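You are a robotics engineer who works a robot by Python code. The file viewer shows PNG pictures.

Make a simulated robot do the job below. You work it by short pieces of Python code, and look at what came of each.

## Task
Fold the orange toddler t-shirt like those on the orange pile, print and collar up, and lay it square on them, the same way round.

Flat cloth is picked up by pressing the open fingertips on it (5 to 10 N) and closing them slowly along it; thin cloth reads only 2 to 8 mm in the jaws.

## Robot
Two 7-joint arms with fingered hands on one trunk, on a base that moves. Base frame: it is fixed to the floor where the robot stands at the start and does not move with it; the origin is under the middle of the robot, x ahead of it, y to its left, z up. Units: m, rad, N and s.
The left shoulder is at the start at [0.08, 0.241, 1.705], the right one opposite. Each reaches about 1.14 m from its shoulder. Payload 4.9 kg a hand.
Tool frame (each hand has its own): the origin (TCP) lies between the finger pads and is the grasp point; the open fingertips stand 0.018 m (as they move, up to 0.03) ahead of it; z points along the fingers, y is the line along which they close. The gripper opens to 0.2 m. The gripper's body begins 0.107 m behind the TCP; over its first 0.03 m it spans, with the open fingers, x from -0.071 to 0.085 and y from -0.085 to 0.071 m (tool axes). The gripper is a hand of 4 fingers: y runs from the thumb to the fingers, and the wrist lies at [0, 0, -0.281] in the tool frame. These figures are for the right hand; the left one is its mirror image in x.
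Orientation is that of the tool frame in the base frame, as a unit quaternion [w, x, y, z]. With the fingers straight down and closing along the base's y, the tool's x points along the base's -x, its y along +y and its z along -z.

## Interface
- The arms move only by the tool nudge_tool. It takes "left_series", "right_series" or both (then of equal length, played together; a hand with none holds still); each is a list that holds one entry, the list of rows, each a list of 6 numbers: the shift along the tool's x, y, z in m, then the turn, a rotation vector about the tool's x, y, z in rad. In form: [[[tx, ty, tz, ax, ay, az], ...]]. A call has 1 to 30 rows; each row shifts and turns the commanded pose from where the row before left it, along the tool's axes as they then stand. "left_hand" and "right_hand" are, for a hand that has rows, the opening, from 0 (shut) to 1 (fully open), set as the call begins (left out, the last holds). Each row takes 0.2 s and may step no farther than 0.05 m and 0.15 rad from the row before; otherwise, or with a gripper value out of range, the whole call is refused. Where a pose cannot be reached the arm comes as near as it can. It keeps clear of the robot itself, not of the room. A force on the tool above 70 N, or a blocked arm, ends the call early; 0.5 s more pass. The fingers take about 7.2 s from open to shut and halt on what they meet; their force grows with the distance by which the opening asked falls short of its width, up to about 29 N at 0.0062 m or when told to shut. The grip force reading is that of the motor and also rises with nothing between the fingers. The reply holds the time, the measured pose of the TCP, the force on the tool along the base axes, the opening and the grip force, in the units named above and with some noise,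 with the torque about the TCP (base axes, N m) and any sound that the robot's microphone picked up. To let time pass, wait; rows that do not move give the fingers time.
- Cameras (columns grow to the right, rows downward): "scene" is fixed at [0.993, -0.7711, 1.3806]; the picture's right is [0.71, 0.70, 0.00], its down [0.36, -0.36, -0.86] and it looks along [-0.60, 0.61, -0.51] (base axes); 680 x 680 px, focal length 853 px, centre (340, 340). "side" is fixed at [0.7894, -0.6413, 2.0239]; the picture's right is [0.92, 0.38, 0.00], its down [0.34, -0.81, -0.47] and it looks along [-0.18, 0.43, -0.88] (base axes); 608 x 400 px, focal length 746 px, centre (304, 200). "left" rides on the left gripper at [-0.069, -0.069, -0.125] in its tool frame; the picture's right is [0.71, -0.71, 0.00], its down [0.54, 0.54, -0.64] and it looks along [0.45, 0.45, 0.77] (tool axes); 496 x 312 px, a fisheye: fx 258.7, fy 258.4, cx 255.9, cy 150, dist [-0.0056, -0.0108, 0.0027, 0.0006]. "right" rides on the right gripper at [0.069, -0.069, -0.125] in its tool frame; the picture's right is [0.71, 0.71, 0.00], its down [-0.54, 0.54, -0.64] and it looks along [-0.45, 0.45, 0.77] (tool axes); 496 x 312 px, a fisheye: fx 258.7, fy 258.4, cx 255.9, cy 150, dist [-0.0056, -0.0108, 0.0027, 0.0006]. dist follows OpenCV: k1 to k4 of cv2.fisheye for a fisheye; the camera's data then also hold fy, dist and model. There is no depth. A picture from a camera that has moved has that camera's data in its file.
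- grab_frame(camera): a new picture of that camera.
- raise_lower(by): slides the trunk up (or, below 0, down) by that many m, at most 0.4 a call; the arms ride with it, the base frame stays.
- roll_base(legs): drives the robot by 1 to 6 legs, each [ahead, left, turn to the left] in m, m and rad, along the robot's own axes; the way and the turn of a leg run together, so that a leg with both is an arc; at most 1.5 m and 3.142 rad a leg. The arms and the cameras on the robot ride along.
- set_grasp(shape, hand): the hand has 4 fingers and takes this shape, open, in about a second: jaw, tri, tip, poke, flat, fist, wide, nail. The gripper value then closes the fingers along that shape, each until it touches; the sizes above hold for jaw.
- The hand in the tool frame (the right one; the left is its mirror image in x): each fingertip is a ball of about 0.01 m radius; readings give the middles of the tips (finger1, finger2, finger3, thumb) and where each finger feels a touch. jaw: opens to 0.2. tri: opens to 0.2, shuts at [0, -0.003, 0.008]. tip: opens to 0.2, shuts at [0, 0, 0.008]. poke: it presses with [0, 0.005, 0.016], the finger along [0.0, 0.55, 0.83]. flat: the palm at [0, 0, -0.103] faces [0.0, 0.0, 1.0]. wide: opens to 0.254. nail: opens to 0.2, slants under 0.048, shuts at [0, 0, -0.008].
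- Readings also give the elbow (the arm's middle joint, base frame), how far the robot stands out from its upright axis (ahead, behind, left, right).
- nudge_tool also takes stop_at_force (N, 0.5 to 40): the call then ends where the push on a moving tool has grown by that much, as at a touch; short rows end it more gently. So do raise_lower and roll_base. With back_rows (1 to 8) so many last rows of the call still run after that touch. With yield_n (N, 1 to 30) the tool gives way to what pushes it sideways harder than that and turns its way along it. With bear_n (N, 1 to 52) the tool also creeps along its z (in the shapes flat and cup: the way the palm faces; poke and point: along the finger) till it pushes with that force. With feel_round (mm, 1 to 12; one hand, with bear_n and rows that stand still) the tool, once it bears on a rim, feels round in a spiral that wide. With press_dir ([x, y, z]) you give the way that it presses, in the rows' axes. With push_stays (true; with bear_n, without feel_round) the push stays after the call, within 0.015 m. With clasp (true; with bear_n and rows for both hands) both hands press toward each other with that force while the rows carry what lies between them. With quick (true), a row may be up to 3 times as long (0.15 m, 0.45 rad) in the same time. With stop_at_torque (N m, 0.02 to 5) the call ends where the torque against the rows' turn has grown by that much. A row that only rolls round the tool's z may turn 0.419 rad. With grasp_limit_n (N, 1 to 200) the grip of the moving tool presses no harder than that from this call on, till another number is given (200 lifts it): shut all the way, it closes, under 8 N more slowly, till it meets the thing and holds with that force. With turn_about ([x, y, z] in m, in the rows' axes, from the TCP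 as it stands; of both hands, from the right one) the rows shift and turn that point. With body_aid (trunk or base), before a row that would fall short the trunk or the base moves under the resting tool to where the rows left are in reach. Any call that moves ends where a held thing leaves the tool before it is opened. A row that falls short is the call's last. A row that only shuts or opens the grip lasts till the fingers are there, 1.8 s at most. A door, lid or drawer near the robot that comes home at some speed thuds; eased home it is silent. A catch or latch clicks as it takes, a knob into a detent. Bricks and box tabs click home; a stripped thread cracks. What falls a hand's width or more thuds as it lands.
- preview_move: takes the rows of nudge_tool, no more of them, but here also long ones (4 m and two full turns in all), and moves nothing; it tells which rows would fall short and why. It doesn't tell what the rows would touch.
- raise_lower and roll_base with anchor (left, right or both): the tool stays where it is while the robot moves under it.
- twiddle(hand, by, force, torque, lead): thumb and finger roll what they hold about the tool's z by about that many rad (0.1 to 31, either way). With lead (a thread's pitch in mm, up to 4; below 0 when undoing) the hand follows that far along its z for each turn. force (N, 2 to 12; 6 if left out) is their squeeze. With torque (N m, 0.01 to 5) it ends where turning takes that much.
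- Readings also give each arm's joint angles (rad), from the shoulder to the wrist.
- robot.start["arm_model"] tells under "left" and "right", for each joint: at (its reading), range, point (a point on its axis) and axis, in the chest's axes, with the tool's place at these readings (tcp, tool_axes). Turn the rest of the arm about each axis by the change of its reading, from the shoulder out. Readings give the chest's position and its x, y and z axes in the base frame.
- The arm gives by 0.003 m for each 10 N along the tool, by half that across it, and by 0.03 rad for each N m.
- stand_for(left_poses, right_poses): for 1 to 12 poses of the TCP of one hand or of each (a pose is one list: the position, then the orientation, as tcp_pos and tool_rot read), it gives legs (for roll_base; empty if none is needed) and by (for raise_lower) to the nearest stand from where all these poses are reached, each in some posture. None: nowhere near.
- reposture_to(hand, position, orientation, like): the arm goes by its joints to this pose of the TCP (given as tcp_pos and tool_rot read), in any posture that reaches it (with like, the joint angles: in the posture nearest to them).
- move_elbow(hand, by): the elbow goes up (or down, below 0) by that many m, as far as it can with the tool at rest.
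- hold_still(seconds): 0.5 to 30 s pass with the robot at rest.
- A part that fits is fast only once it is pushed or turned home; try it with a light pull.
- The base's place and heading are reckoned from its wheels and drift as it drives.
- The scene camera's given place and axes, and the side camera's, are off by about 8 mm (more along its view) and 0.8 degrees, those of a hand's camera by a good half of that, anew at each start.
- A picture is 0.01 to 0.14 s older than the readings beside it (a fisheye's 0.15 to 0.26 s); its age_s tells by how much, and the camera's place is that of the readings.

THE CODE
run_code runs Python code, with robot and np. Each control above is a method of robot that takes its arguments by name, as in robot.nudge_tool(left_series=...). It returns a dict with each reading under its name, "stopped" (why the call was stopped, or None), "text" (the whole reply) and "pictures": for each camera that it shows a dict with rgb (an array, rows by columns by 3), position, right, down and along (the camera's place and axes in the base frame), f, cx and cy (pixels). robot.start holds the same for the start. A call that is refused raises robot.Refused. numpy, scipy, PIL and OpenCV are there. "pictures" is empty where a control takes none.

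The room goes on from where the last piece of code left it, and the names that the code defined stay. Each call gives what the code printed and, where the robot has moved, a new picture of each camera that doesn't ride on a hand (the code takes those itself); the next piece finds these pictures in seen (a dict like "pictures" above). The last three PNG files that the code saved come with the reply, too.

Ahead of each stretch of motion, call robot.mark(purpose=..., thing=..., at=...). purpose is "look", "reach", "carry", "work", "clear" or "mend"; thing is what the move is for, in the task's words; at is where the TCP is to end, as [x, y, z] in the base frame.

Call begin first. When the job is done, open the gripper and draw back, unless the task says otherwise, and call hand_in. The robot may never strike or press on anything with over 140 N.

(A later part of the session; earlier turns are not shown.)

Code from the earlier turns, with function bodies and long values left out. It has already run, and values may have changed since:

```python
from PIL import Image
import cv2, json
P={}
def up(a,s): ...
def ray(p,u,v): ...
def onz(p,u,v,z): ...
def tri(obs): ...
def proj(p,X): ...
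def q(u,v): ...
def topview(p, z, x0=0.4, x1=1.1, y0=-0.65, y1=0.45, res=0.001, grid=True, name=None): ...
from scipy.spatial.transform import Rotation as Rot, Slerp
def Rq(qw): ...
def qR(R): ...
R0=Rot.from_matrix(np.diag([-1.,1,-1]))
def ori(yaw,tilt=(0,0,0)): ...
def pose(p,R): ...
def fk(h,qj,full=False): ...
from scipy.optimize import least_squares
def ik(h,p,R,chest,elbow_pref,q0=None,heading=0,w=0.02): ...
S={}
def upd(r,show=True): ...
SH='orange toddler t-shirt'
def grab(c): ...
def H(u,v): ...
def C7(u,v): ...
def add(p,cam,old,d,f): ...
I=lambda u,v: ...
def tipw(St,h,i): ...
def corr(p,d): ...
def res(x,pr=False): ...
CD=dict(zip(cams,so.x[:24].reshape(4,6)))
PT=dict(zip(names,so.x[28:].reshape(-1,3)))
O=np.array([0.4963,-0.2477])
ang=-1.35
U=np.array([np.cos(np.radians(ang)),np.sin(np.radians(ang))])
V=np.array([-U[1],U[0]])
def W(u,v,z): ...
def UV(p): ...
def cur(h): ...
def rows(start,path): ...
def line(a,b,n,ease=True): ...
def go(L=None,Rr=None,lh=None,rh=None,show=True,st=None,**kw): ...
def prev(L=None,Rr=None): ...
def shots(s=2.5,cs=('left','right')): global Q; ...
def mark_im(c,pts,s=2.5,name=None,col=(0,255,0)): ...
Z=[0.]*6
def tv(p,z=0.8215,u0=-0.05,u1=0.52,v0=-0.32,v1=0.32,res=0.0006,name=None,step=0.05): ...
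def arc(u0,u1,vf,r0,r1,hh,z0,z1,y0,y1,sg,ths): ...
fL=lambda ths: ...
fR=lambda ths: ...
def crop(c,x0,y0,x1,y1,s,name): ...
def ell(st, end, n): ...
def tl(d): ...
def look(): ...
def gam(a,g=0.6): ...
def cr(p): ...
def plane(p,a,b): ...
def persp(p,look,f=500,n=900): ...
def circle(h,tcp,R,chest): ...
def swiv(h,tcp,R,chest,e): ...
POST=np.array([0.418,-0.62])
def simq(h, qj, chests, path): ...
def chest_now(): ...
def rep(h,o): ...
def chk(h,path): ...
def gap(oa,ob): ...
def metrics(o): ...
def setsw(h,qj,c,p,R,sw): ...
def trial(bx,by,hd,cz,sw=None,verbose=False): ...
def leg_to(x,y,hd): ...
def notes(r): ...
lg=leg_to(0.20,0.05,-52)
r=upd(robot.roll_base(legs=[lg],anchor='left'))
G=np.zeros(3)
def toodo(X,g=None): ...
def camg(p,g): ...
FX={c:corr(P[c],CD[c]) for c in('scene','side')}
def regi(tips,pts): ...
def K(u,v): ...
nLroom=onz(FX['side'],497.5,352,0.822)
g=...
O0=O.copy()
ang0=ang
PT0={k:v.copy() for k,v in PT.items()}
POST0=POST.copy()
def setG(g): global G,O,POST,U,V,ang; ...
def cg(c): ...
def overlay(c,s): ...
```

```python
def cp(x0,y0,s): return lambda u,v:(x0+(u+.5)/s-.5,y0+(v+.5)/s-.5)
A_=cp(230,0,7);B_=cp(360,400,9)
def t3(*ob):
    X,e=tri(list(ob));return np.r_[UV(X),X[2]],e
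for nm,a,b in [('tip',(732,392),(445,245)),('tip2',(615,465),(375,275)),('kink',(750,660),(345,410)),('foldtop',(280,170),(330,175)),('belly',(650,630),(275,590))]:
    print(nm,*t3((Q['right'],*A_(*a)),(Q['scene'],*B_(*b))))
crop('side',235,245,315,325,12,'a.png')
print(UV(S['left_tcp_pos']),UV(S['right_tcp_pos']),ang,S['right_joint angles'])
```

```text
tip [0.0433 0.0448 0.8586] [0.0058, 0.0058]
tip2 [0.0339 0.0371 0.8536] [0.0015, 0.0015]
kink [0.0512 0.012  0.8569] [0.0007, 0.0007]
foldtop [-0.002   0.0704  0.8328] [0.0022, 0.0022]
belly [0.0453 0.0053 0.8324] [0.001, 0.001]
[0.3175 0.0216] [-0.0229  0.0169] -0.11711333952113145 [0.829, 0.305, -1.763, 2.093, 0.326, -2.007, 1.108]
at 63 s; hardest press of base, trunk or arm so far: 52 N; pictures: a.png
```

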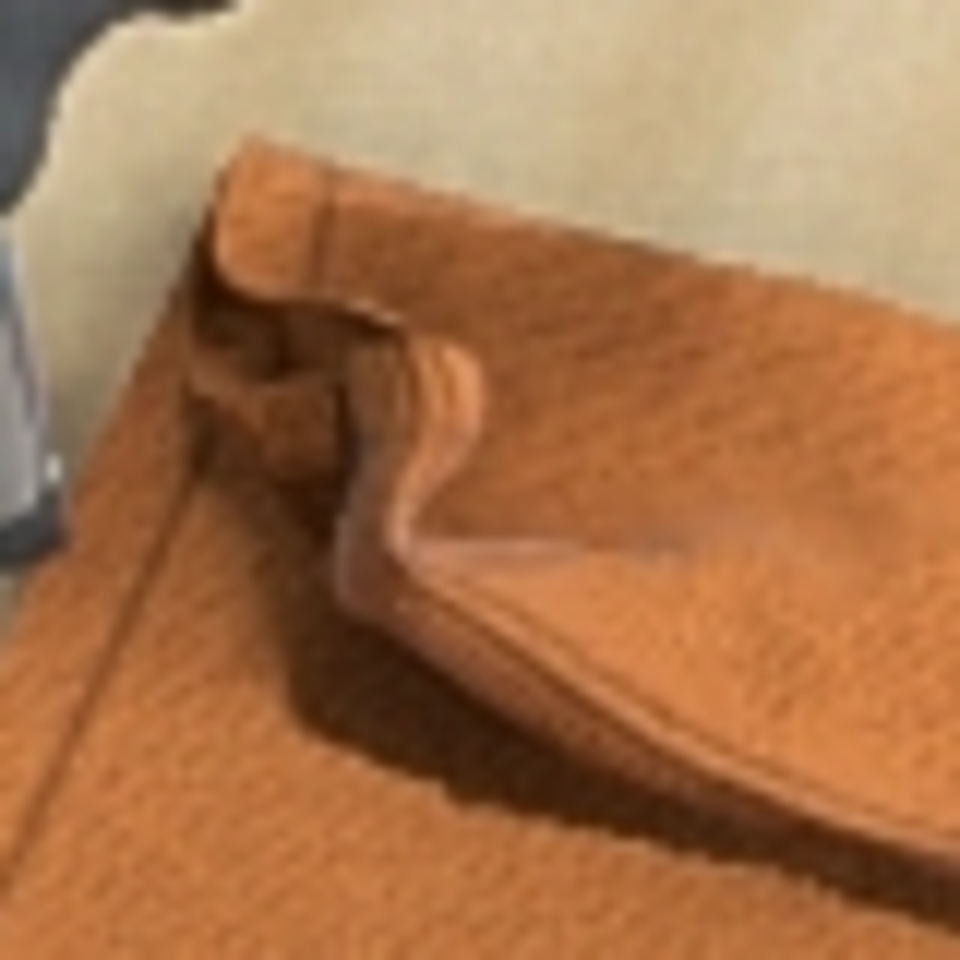

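```python
def spline(keys,ns):
    # smooth path through poses; ns rows between successive keys
    from scipy.interpolate import PchipInterpolator
    from scipy.spatial.transform import RotationSpline
    ts=np.r_[0,np.cumsum(ns)].astype(float)
    f=PchipInterpolator(ts,np.array([k[0] for k in keys]));sl=Slerp(ts,Rot.concatenate([k[1] for k in keys]))
    return [(f(t),sl(t)) for t in np.arange(1,ts[-1]+.5)]
def od(yaw,t=0): return ori(yaw+ang,tl(t))
path=spline([cur('right'),(W(0.036,0.032,0.895),od(-92)),(W(0.041,0.034,0.858),od(-90))],[8,4])
chk('right',path)
robot.mark(purpose='mend',thing=SH,at=[float(v) for v in path[-1][0]])
r=go(None,path);notes(r);shots(cs=('right',));crop('scene',320,330,520,530,5,'a.png')
```

```text
right end q [ 0.47  0.53 -1.67  1.84  0.54 -1.75  0.45] elbow [ 0.161 -0.376  1.1  ] post 0.333 min y -0.381 min z 1.059 |j6| 2.00 j4 1.84..2.09 j1 0.46..0.84 j3 1.76 j7 1.10 err 0.000
t 66.9 stopped None
  left [0.8197, -0.2321, 0.8765] yaw -111.4 z [-0.    0.24 -0.97] F [-2.2, -1.8, 1.6] w 0.0 g 28.9 elb [0.81, 0.108, 1.235] q [0.911, 0.991, -1.749, 1.574, 0.998, -1.669, 1.257]
  right [0.5429, -0.2198, 0.8586] yaw -90.2 z [ 0.  0. -1.] F [1.1, 1.3, 1.7] w 0.0426 g 0.1 elb [0.157, -0.377, 1.098] q [0.468, 0.531, -1.669, 1.848, 0.536, -1.754, 0.45]
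['hardest press of base, trunk or arm so far: 52 N']
at 67 s; hardest press of base, trunk or arm so far: 52 N; pictures: scene, side, right.png, a.png
```

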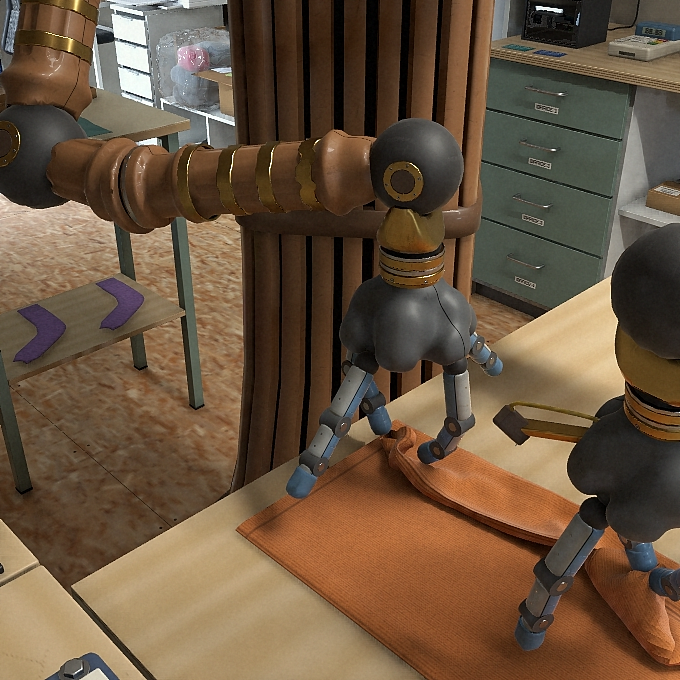

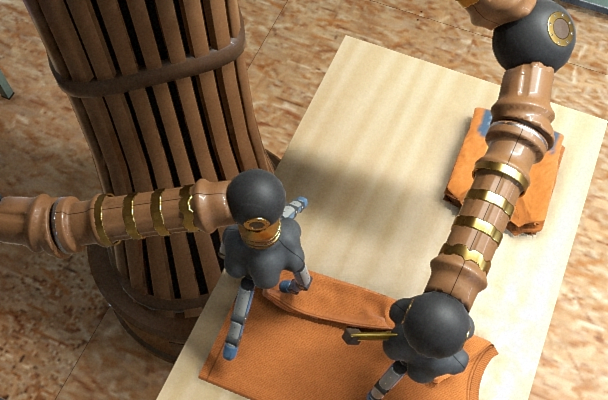

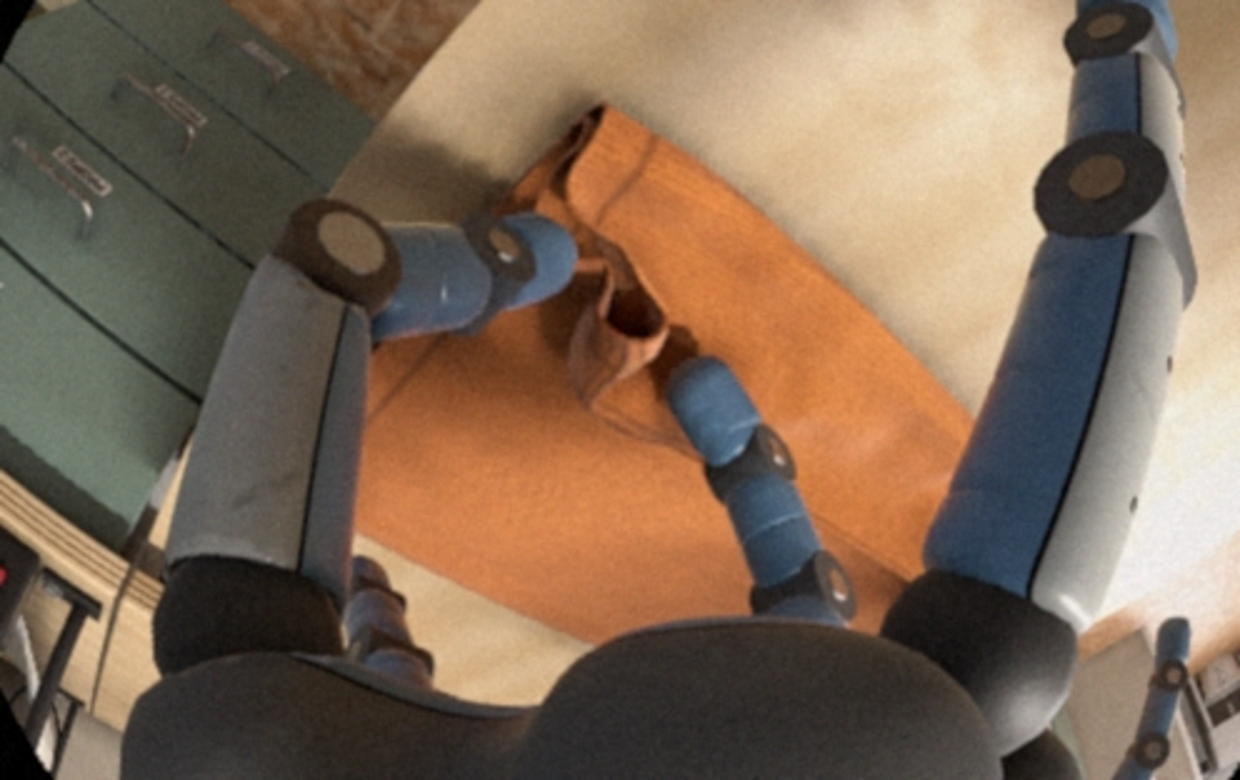

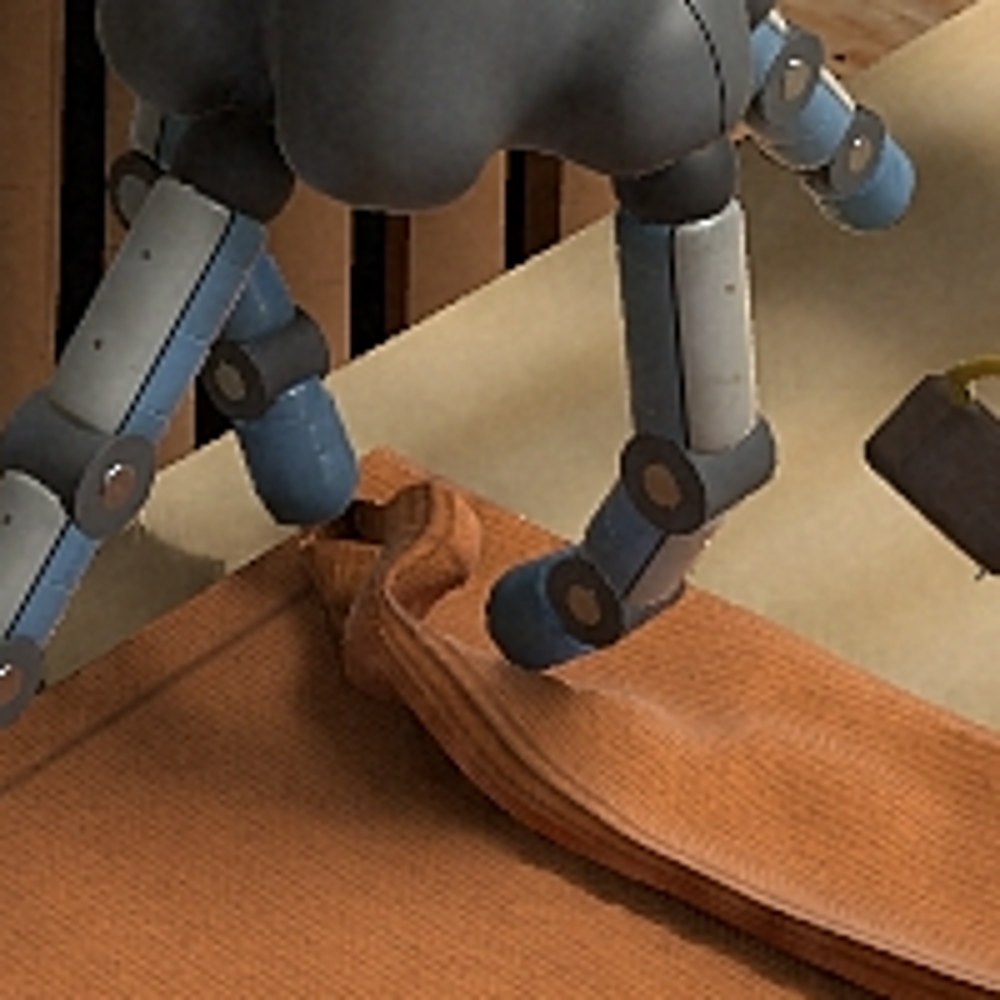

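```python
r=upd(robot.nudge_tool(right_series=[[Z]*8],right_hand=0))
pR=spline([cur('right'),(W(0.024,0.06,0.884),od(-52)),(W(0.015,0.098,0.893),od(-14)),(W(0.014,0.122,0.882),od(0))],[6,6,4])
pL=spline([cur('left'),(W(0.314,0.06,0.922),od(-100,10)),(W(0.310,0.112,0.936),od(-85,4)),(W(0.308,0.158,0.924),od(-72))],[6,6,4])
a=chk('left',pL);b=chk('right',pR);print(gap(a,b))
robot.mark(purpose='mend',thing=SH,at=[float(v) for v in pR[-1][0]])
r=go(pL,pR);notes(r);shots(cs=());look()
```

```text
t 70.8 stopped None
  left [0.8198, -0.232, 0.8765] yaw -111.4 z [-0.    0.24 -0.97] F [-2.1, -1.8, 1.6] w 0.0 g 28.9 elb [0.81, 0.108, 1.235] q [0.911, 0.991, -1.749, 1.574, 0.998, -1.669, 1.257]
  right [0.5429, -0.2196, 0.8586] yaw -90.2 z [ 0.  0. -1.] F [1.0, 1.4, 1.6] w 0.0 g 28.7 elb [0.157, -0.377, 1.098] q [0.468, 0.531, -1.667, 1.847, 0.536, -1.754, 0.45]
left end q [ 1.53  0.88 -1.86  2.05  0.84 -1.67  1.78] elbow [0.736 0.312 1.192] post 0.507 min y 0.106 min z 1.192 |j6| 1.72 j4 1.56..2.05 j1 0.90..1.53 j3 1.86 j7 1.78 err 0.000
right end q [ 0.24  0.87 -1.9   1.95  0.81 -1.58 -0.62] elbow [ 0.252 -0.45   1.189] post 0.252 min y -0.453 min z 1.099 |j6| 1.75 j4 1.84..1.97 j1 0.24..0.48 j3 1.90 j7 0.62 err 0.000
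0.278
t 75.1 stopped None
  left [0.81, -0.0952, 0.9242] yaw -72.2 z [-0.    0.01 -1.  ] F [-2.0, -1.1, 0.8] w 0.0 g 29.3 elb [0.732, 0.313, 1.194] q [1.534, 0.885, -1.859, 2.054, 0.841, -1.674, 1.778]
  right [0.5154, -0.1302, 0.8817] yaw 0.0 z [-0.01 -0.01 -1.  ] F [0.5, -0.3, -0.2] w 0.0 g 29.2 elb [0.253, -0.45, 1.189] q [0.223, 0.874, -1.901, 1.953, 0.81, -1.587, -0.604]
['hardest press of base, trunk or arm so far: 52 N']
at 75 s; hardest press of base, trunk or arm so far: 52 N; pictures: scene, side, a.png, b.png, c.png
```

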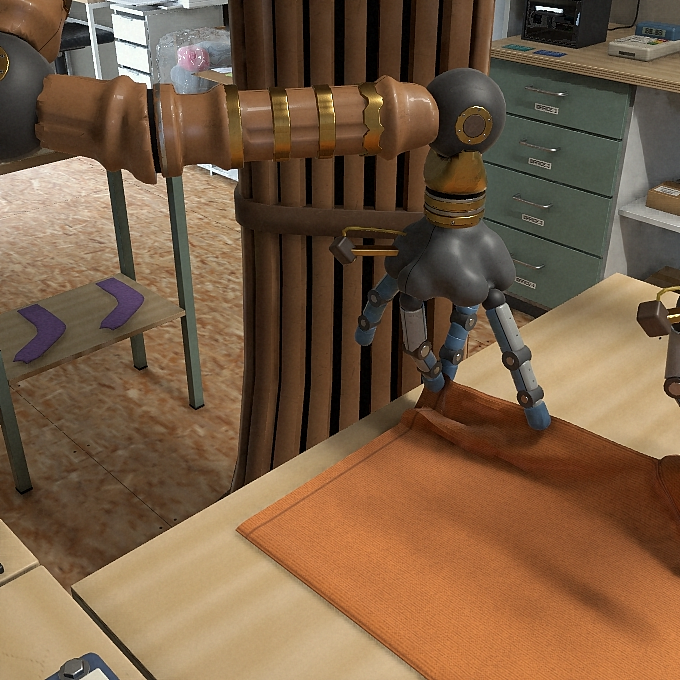

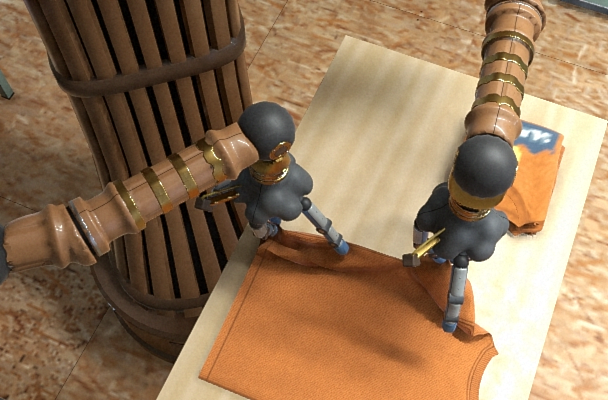

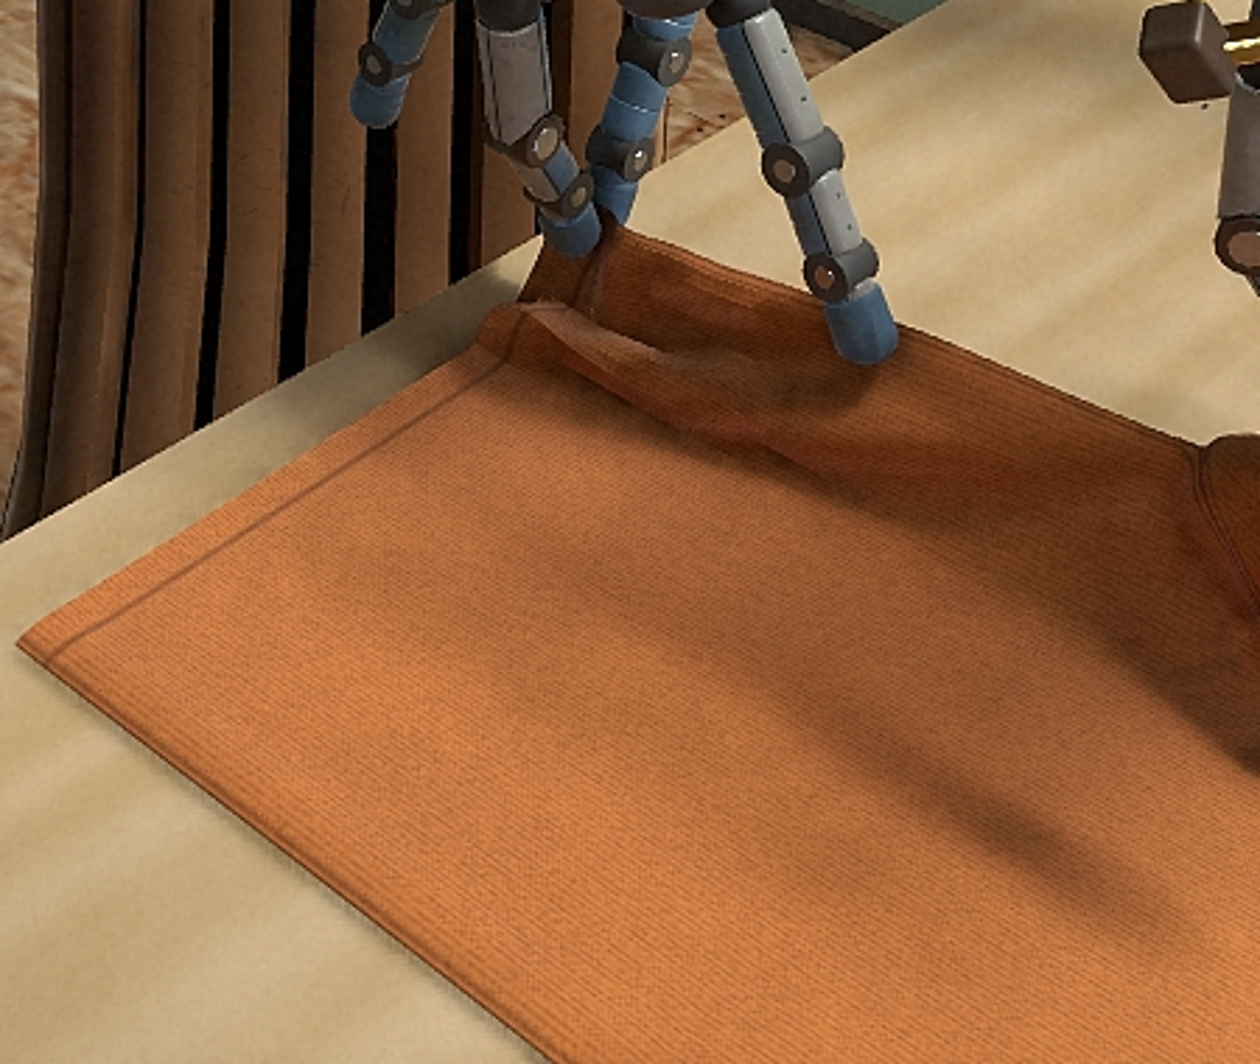

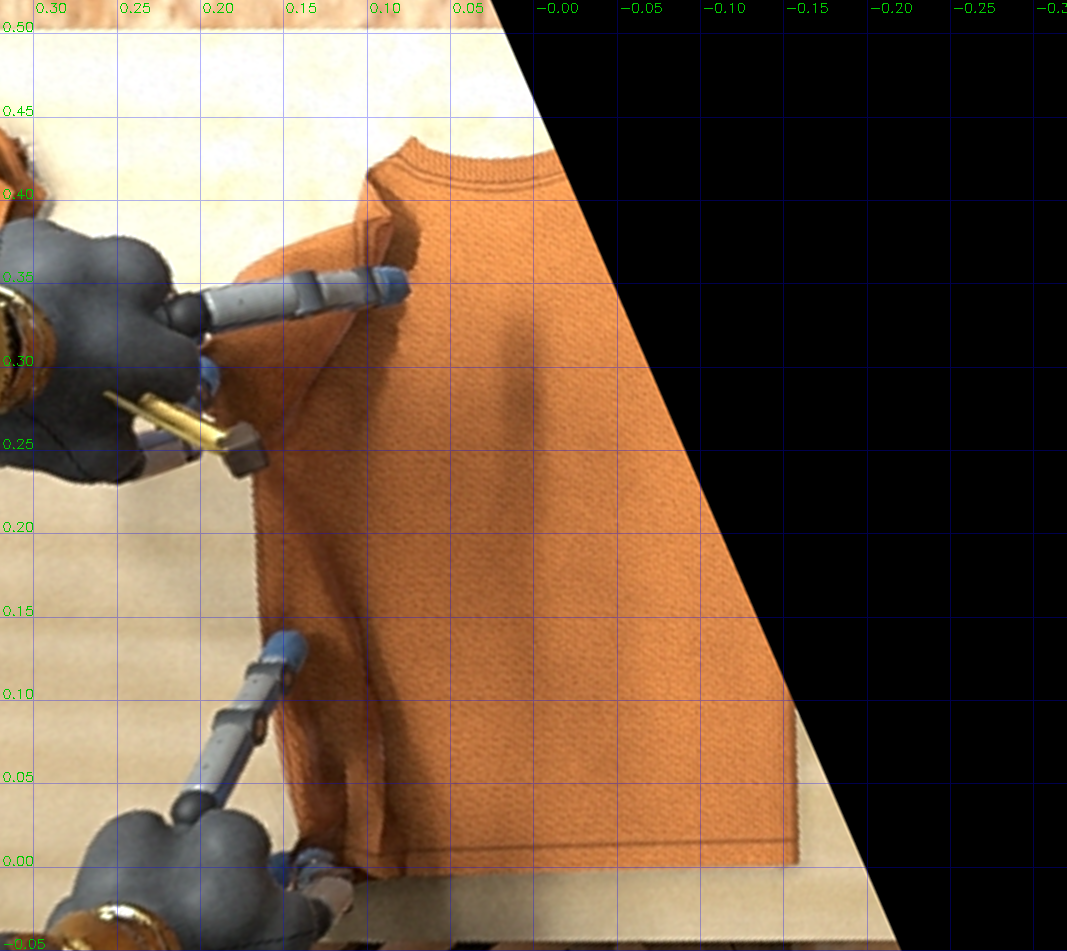

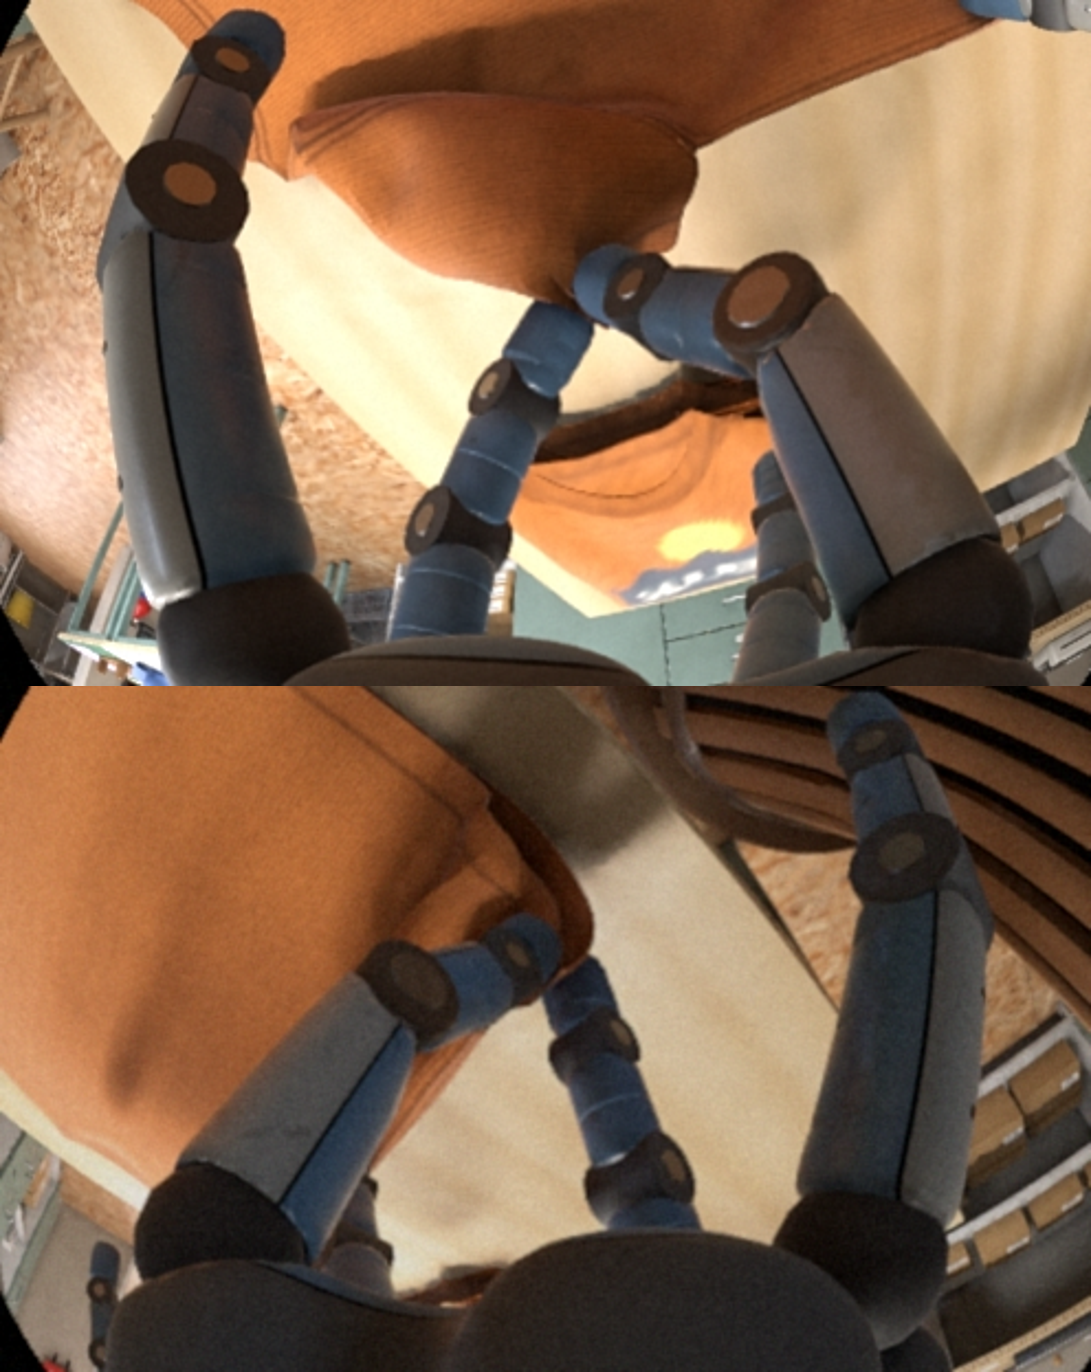

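```python
pR=spline([cur('right'),(W(0.015,0.088,0.879),od(0,10)),(W(0.015,0.052,0.868),od(0,24)),(W(0.014,0.026,0.855),od(0,36))],[5,6,6])
pL=spline([cur('left'),(W(0.312,0.105,0.930),od(-80,14)),(W(0.314,0.06,0.924),od(-90,26)),(W(0.314,0.022,0.910),od(-98,34))],[5,6,6])
a=chk('left',pL);b=chk('right',pR);print(gap(a,b));prev(pL,pR)
```

```text
left end q [ 0.64  1.01 -1.66  1.31  1.08 -1.96  1.48] elbow [0.801 0.013 1.248] post 0.452 min y 0.013 min z 1.192 |j6| 1.96 j4 1.31..2.04 j1 0.64..1.52 j3 1.86 j7 1.79 err 0.000
right end q [ 0.66  0.82 -1.87  1.66  1.42 -1.27 -1.41] elbow [ 0.122 -0.484  1.174] post 0.211 min y -0.491 min z 1.174 |j6| 1.58 j4 1.66..1.95 j1 0.23..0.66 j3 1.92 j7 1.41 err 0.000
0.295
every row is in reach
left fingertips at the last pose, as now bent (base frame): [[0.8, -0.325, 0.842], [0.825, -0.229, 0.904], [0.832, -0.134, 0.97], [0.805, -0.227, 0.905]]
right fingertips at the last pose, as now bent (base frame): [[0.402, -0.223, 0.848], [0.517, -0.214, 0.849], [0.643, -0.227, 0.853], [0.517, -0.229, 0.84]]
at 75 s; hardest press of base, trunk or arm so far: 52 N; pictures: scene, side
```

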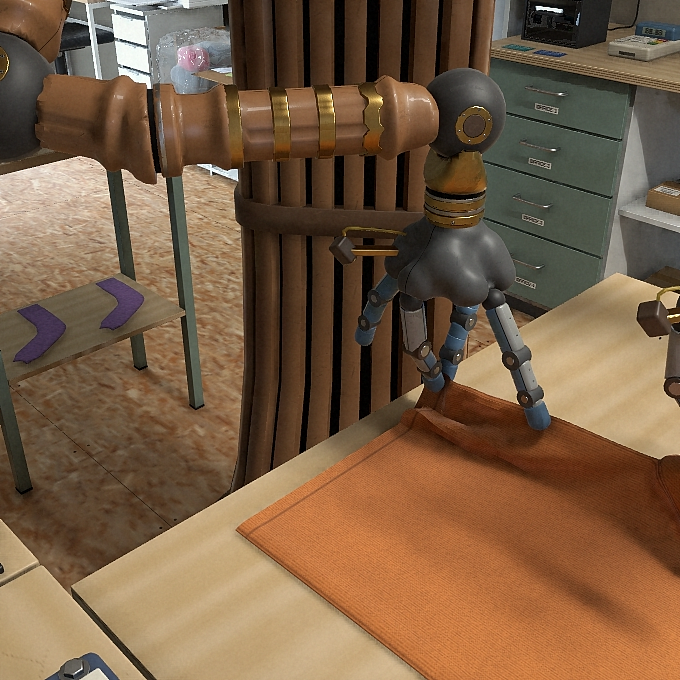

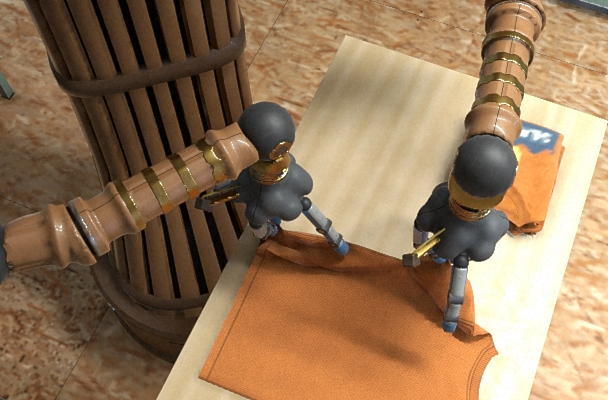

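```python
def oy(yaw,t): return Rot.from_euler('z',yaw+ang,degrees=True)*Rot.from_euler('x',t,degrees=True)*R0
pR=spline([cur('right'),(W(0.015,0.088,0.879),oy(-10,10)),(W(0.014,0.052,0.868),oy(-16,24)),(W(0.013,0.026,0.855),oy(-18,36))],[5,6,6])
b=chk('right',pR)
robot.mark(purpose='mend',thing=SH,at=[float(v) for v in pR[-1][0]])
r=go(pL,pR);notes(r);shots(cs=());look()
```

```text
right end q [ 0.84  0.78 -1.96  1.79  1.28 -1.14 -1.13] elbow [ 0.065 -0.471  1.158] post 0.232 min y -0.480 min z 1.158 |j6| 1.58 j4 1.79..1.96 j1 0.23..0.84 j3 1.96 j7 1.13 err 0.000
t 79.8 stopped None
  left [0.8159, -0.2329, 0.9113] yaw -96.5 z [ 0.    0.55 -0.83] F [-2.8, -1.1, -0.3] w 0.0 g 28.9 elb [0.829, -0.004, 1.314] q [0.625, 1.204, -1.895, 1.342, 1.342, -1.768, 1.578]
  right [0.5168, -0.2277, 0.8544] yaw -18.0 z [ 0.19  0.56 -0.81] F [-0.9, 1.0, 0.0] w 0.0 g 29.0 elb [0.062, -0.472, 1.155] q [0.836, 0.771, -1.96, 1.798, 1.258, -1.136, -1.115]
['hardest press of base, trunk or arm so far: 52 N']
at 80 s; hardest press of base, trunk or arm so far: 52 N; pictures: scene, side, a.png, b.png, c.png
```

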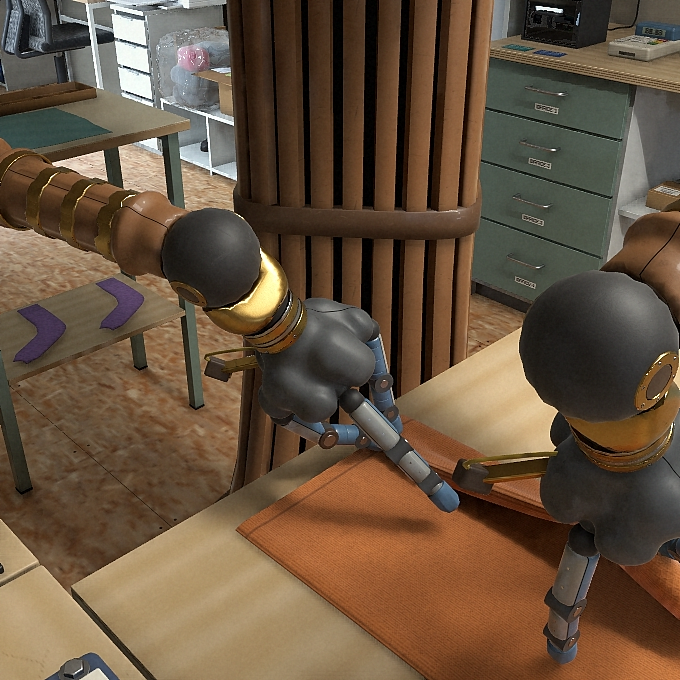

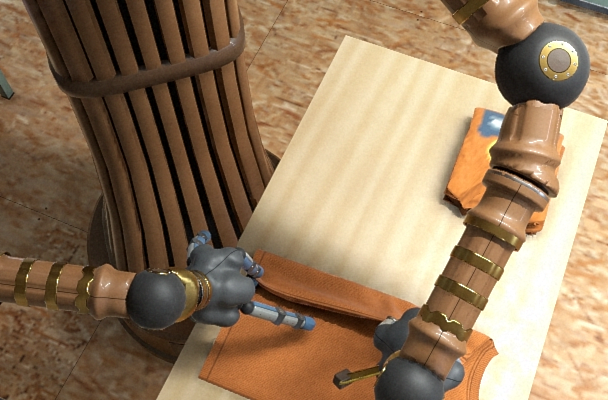

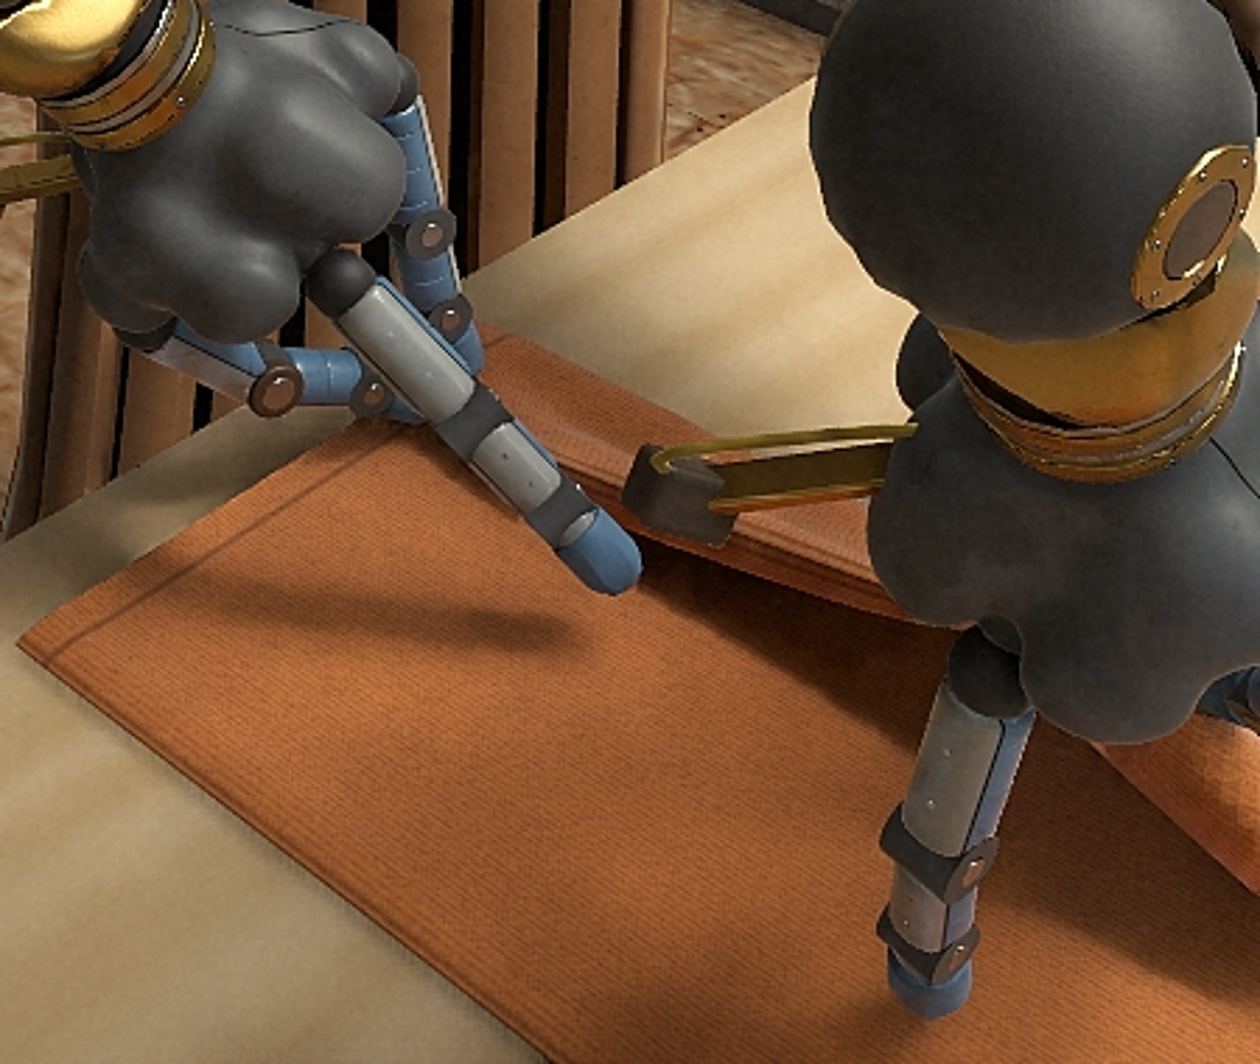

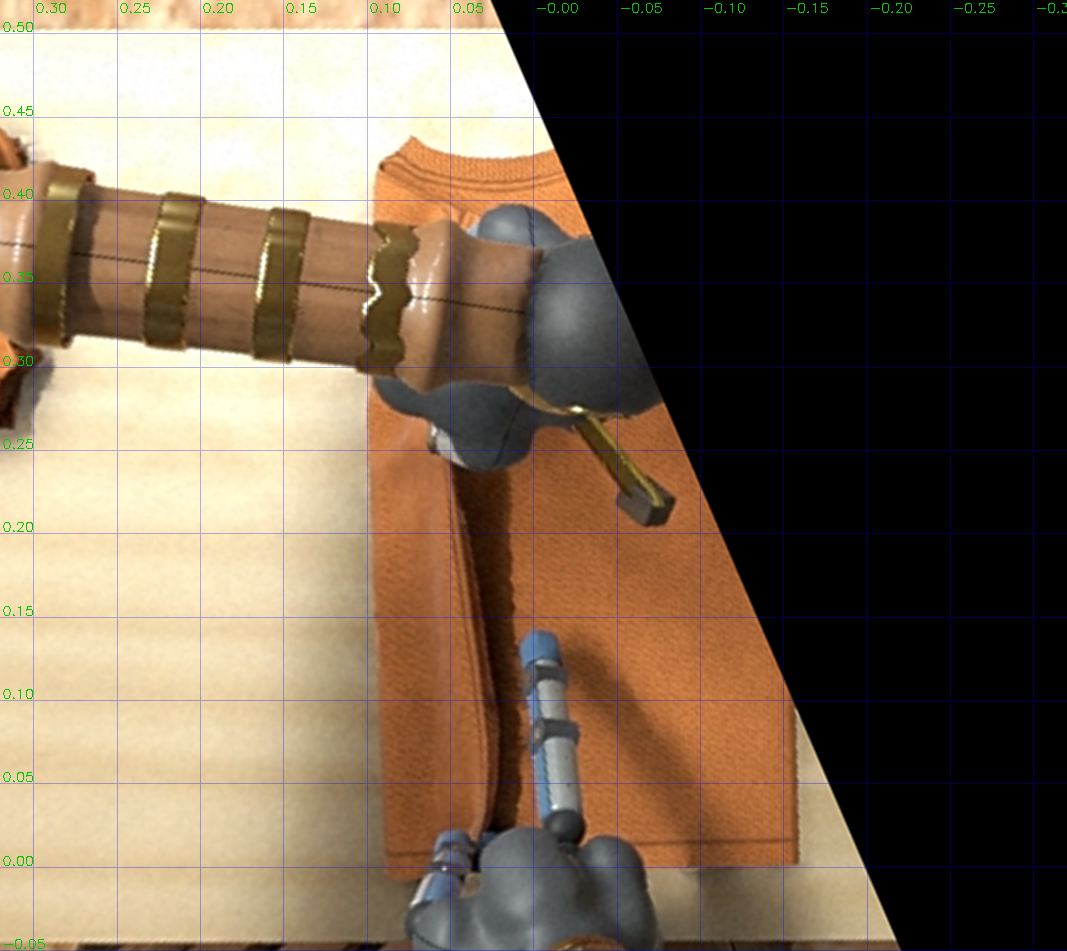

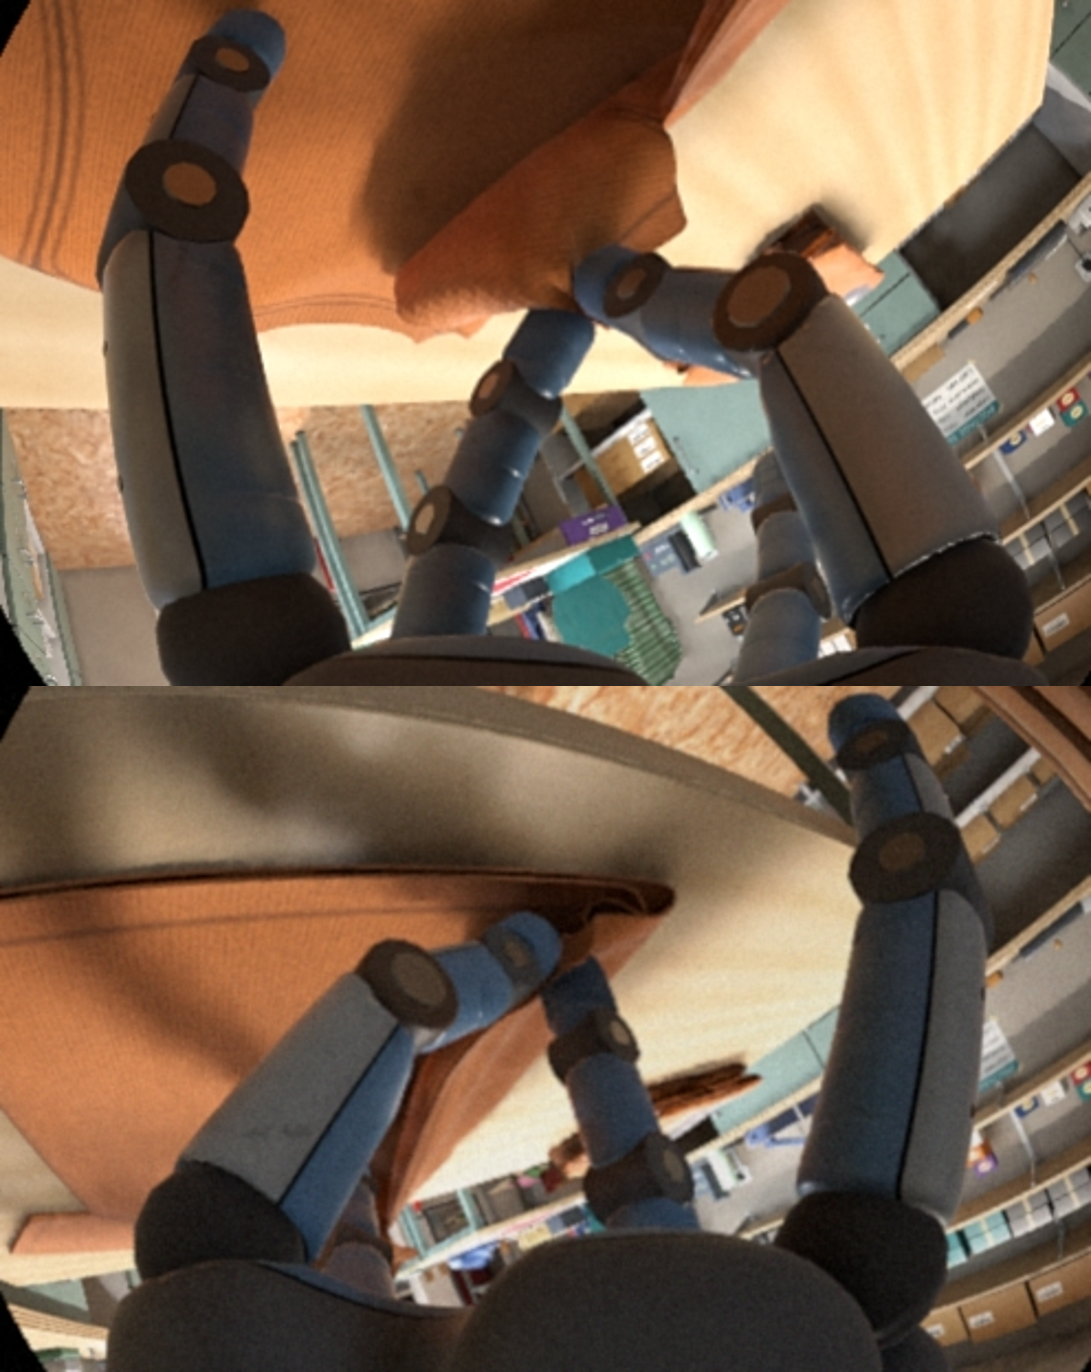

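```python
l0=cur('left');r0=cur('right')
pL=[l0]*5+spline([l0,(W(0.314,0.005,0.94),od(-102,28)),(W(0.312,-0.05,0.965),od(-125,12))],[4,6])
pR=[r0]*3+spline([r0,(W(0.006,0.002,0.876),oy(-18,32)),(W(0.012,-0.06,0.915),oy(-8,10))],[5,7])
a=chk('left',pL);b=chk('right',pR);print(gap(a,b))
robot.mark(purpose='clear',thing=SH,at=[float(v) for v in pL[-1][0]])
r=go(pL,pR,0.18,0.16);notes(r);shots(cs=());look()
```

```text
left end q [ 0.74  1.27 -1.81  1.56  1.3  -1.55  1.16] elbow [0.856 0.037 1.344] post 0.451 min y -0.009 min z 1.312 |j6| 1.77 j4 1.32..1.56 j1 0.61..0.74 j3 1.90 j7 1.57 err 0.000
right end q [ 0.62  1.02 -1.88  1.92  1.09 -1.4  -0.92] elbow [ 0.136 -0.539  1.242] post 0.207 min y -0.539 min z 1.156 |j6| 1.40 j4 1.79..1.92 j1 0.62..0.84 j3 1.96 j7 1.13 err 0.000
0.302
t 84.1 stopped None
  left [0.8146, -0.304, 0.9647] yaw -124.9 z [-0.    0.21 -0.98] F [-1.8, -1.0, 0.1] w 0.0362 g 0.1 elb [0.854, 0.041, 1.343] q [0.745, 1.265, -1.796, 1.574, 1.297, -1.564, 1.154]
  right [0.5145, -0.3122, 0.9146] yaw -7.9 z [ 0.02  0.18 -0.98] F [-0.4, 1.7, -0.9] w 0.033 g 0.1 elb [0.135, -0.539, 1.24] q [0.616, 1.016, -1.874, 1.927, 1.089, -1.412, -0.913]
['hardest press of base, trunk or arm so far: 52 N']
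at 84 s; hardest press of base, trunk or arm so far: 52 N; pictures: scene, side, a.png, b.png, c.png
```

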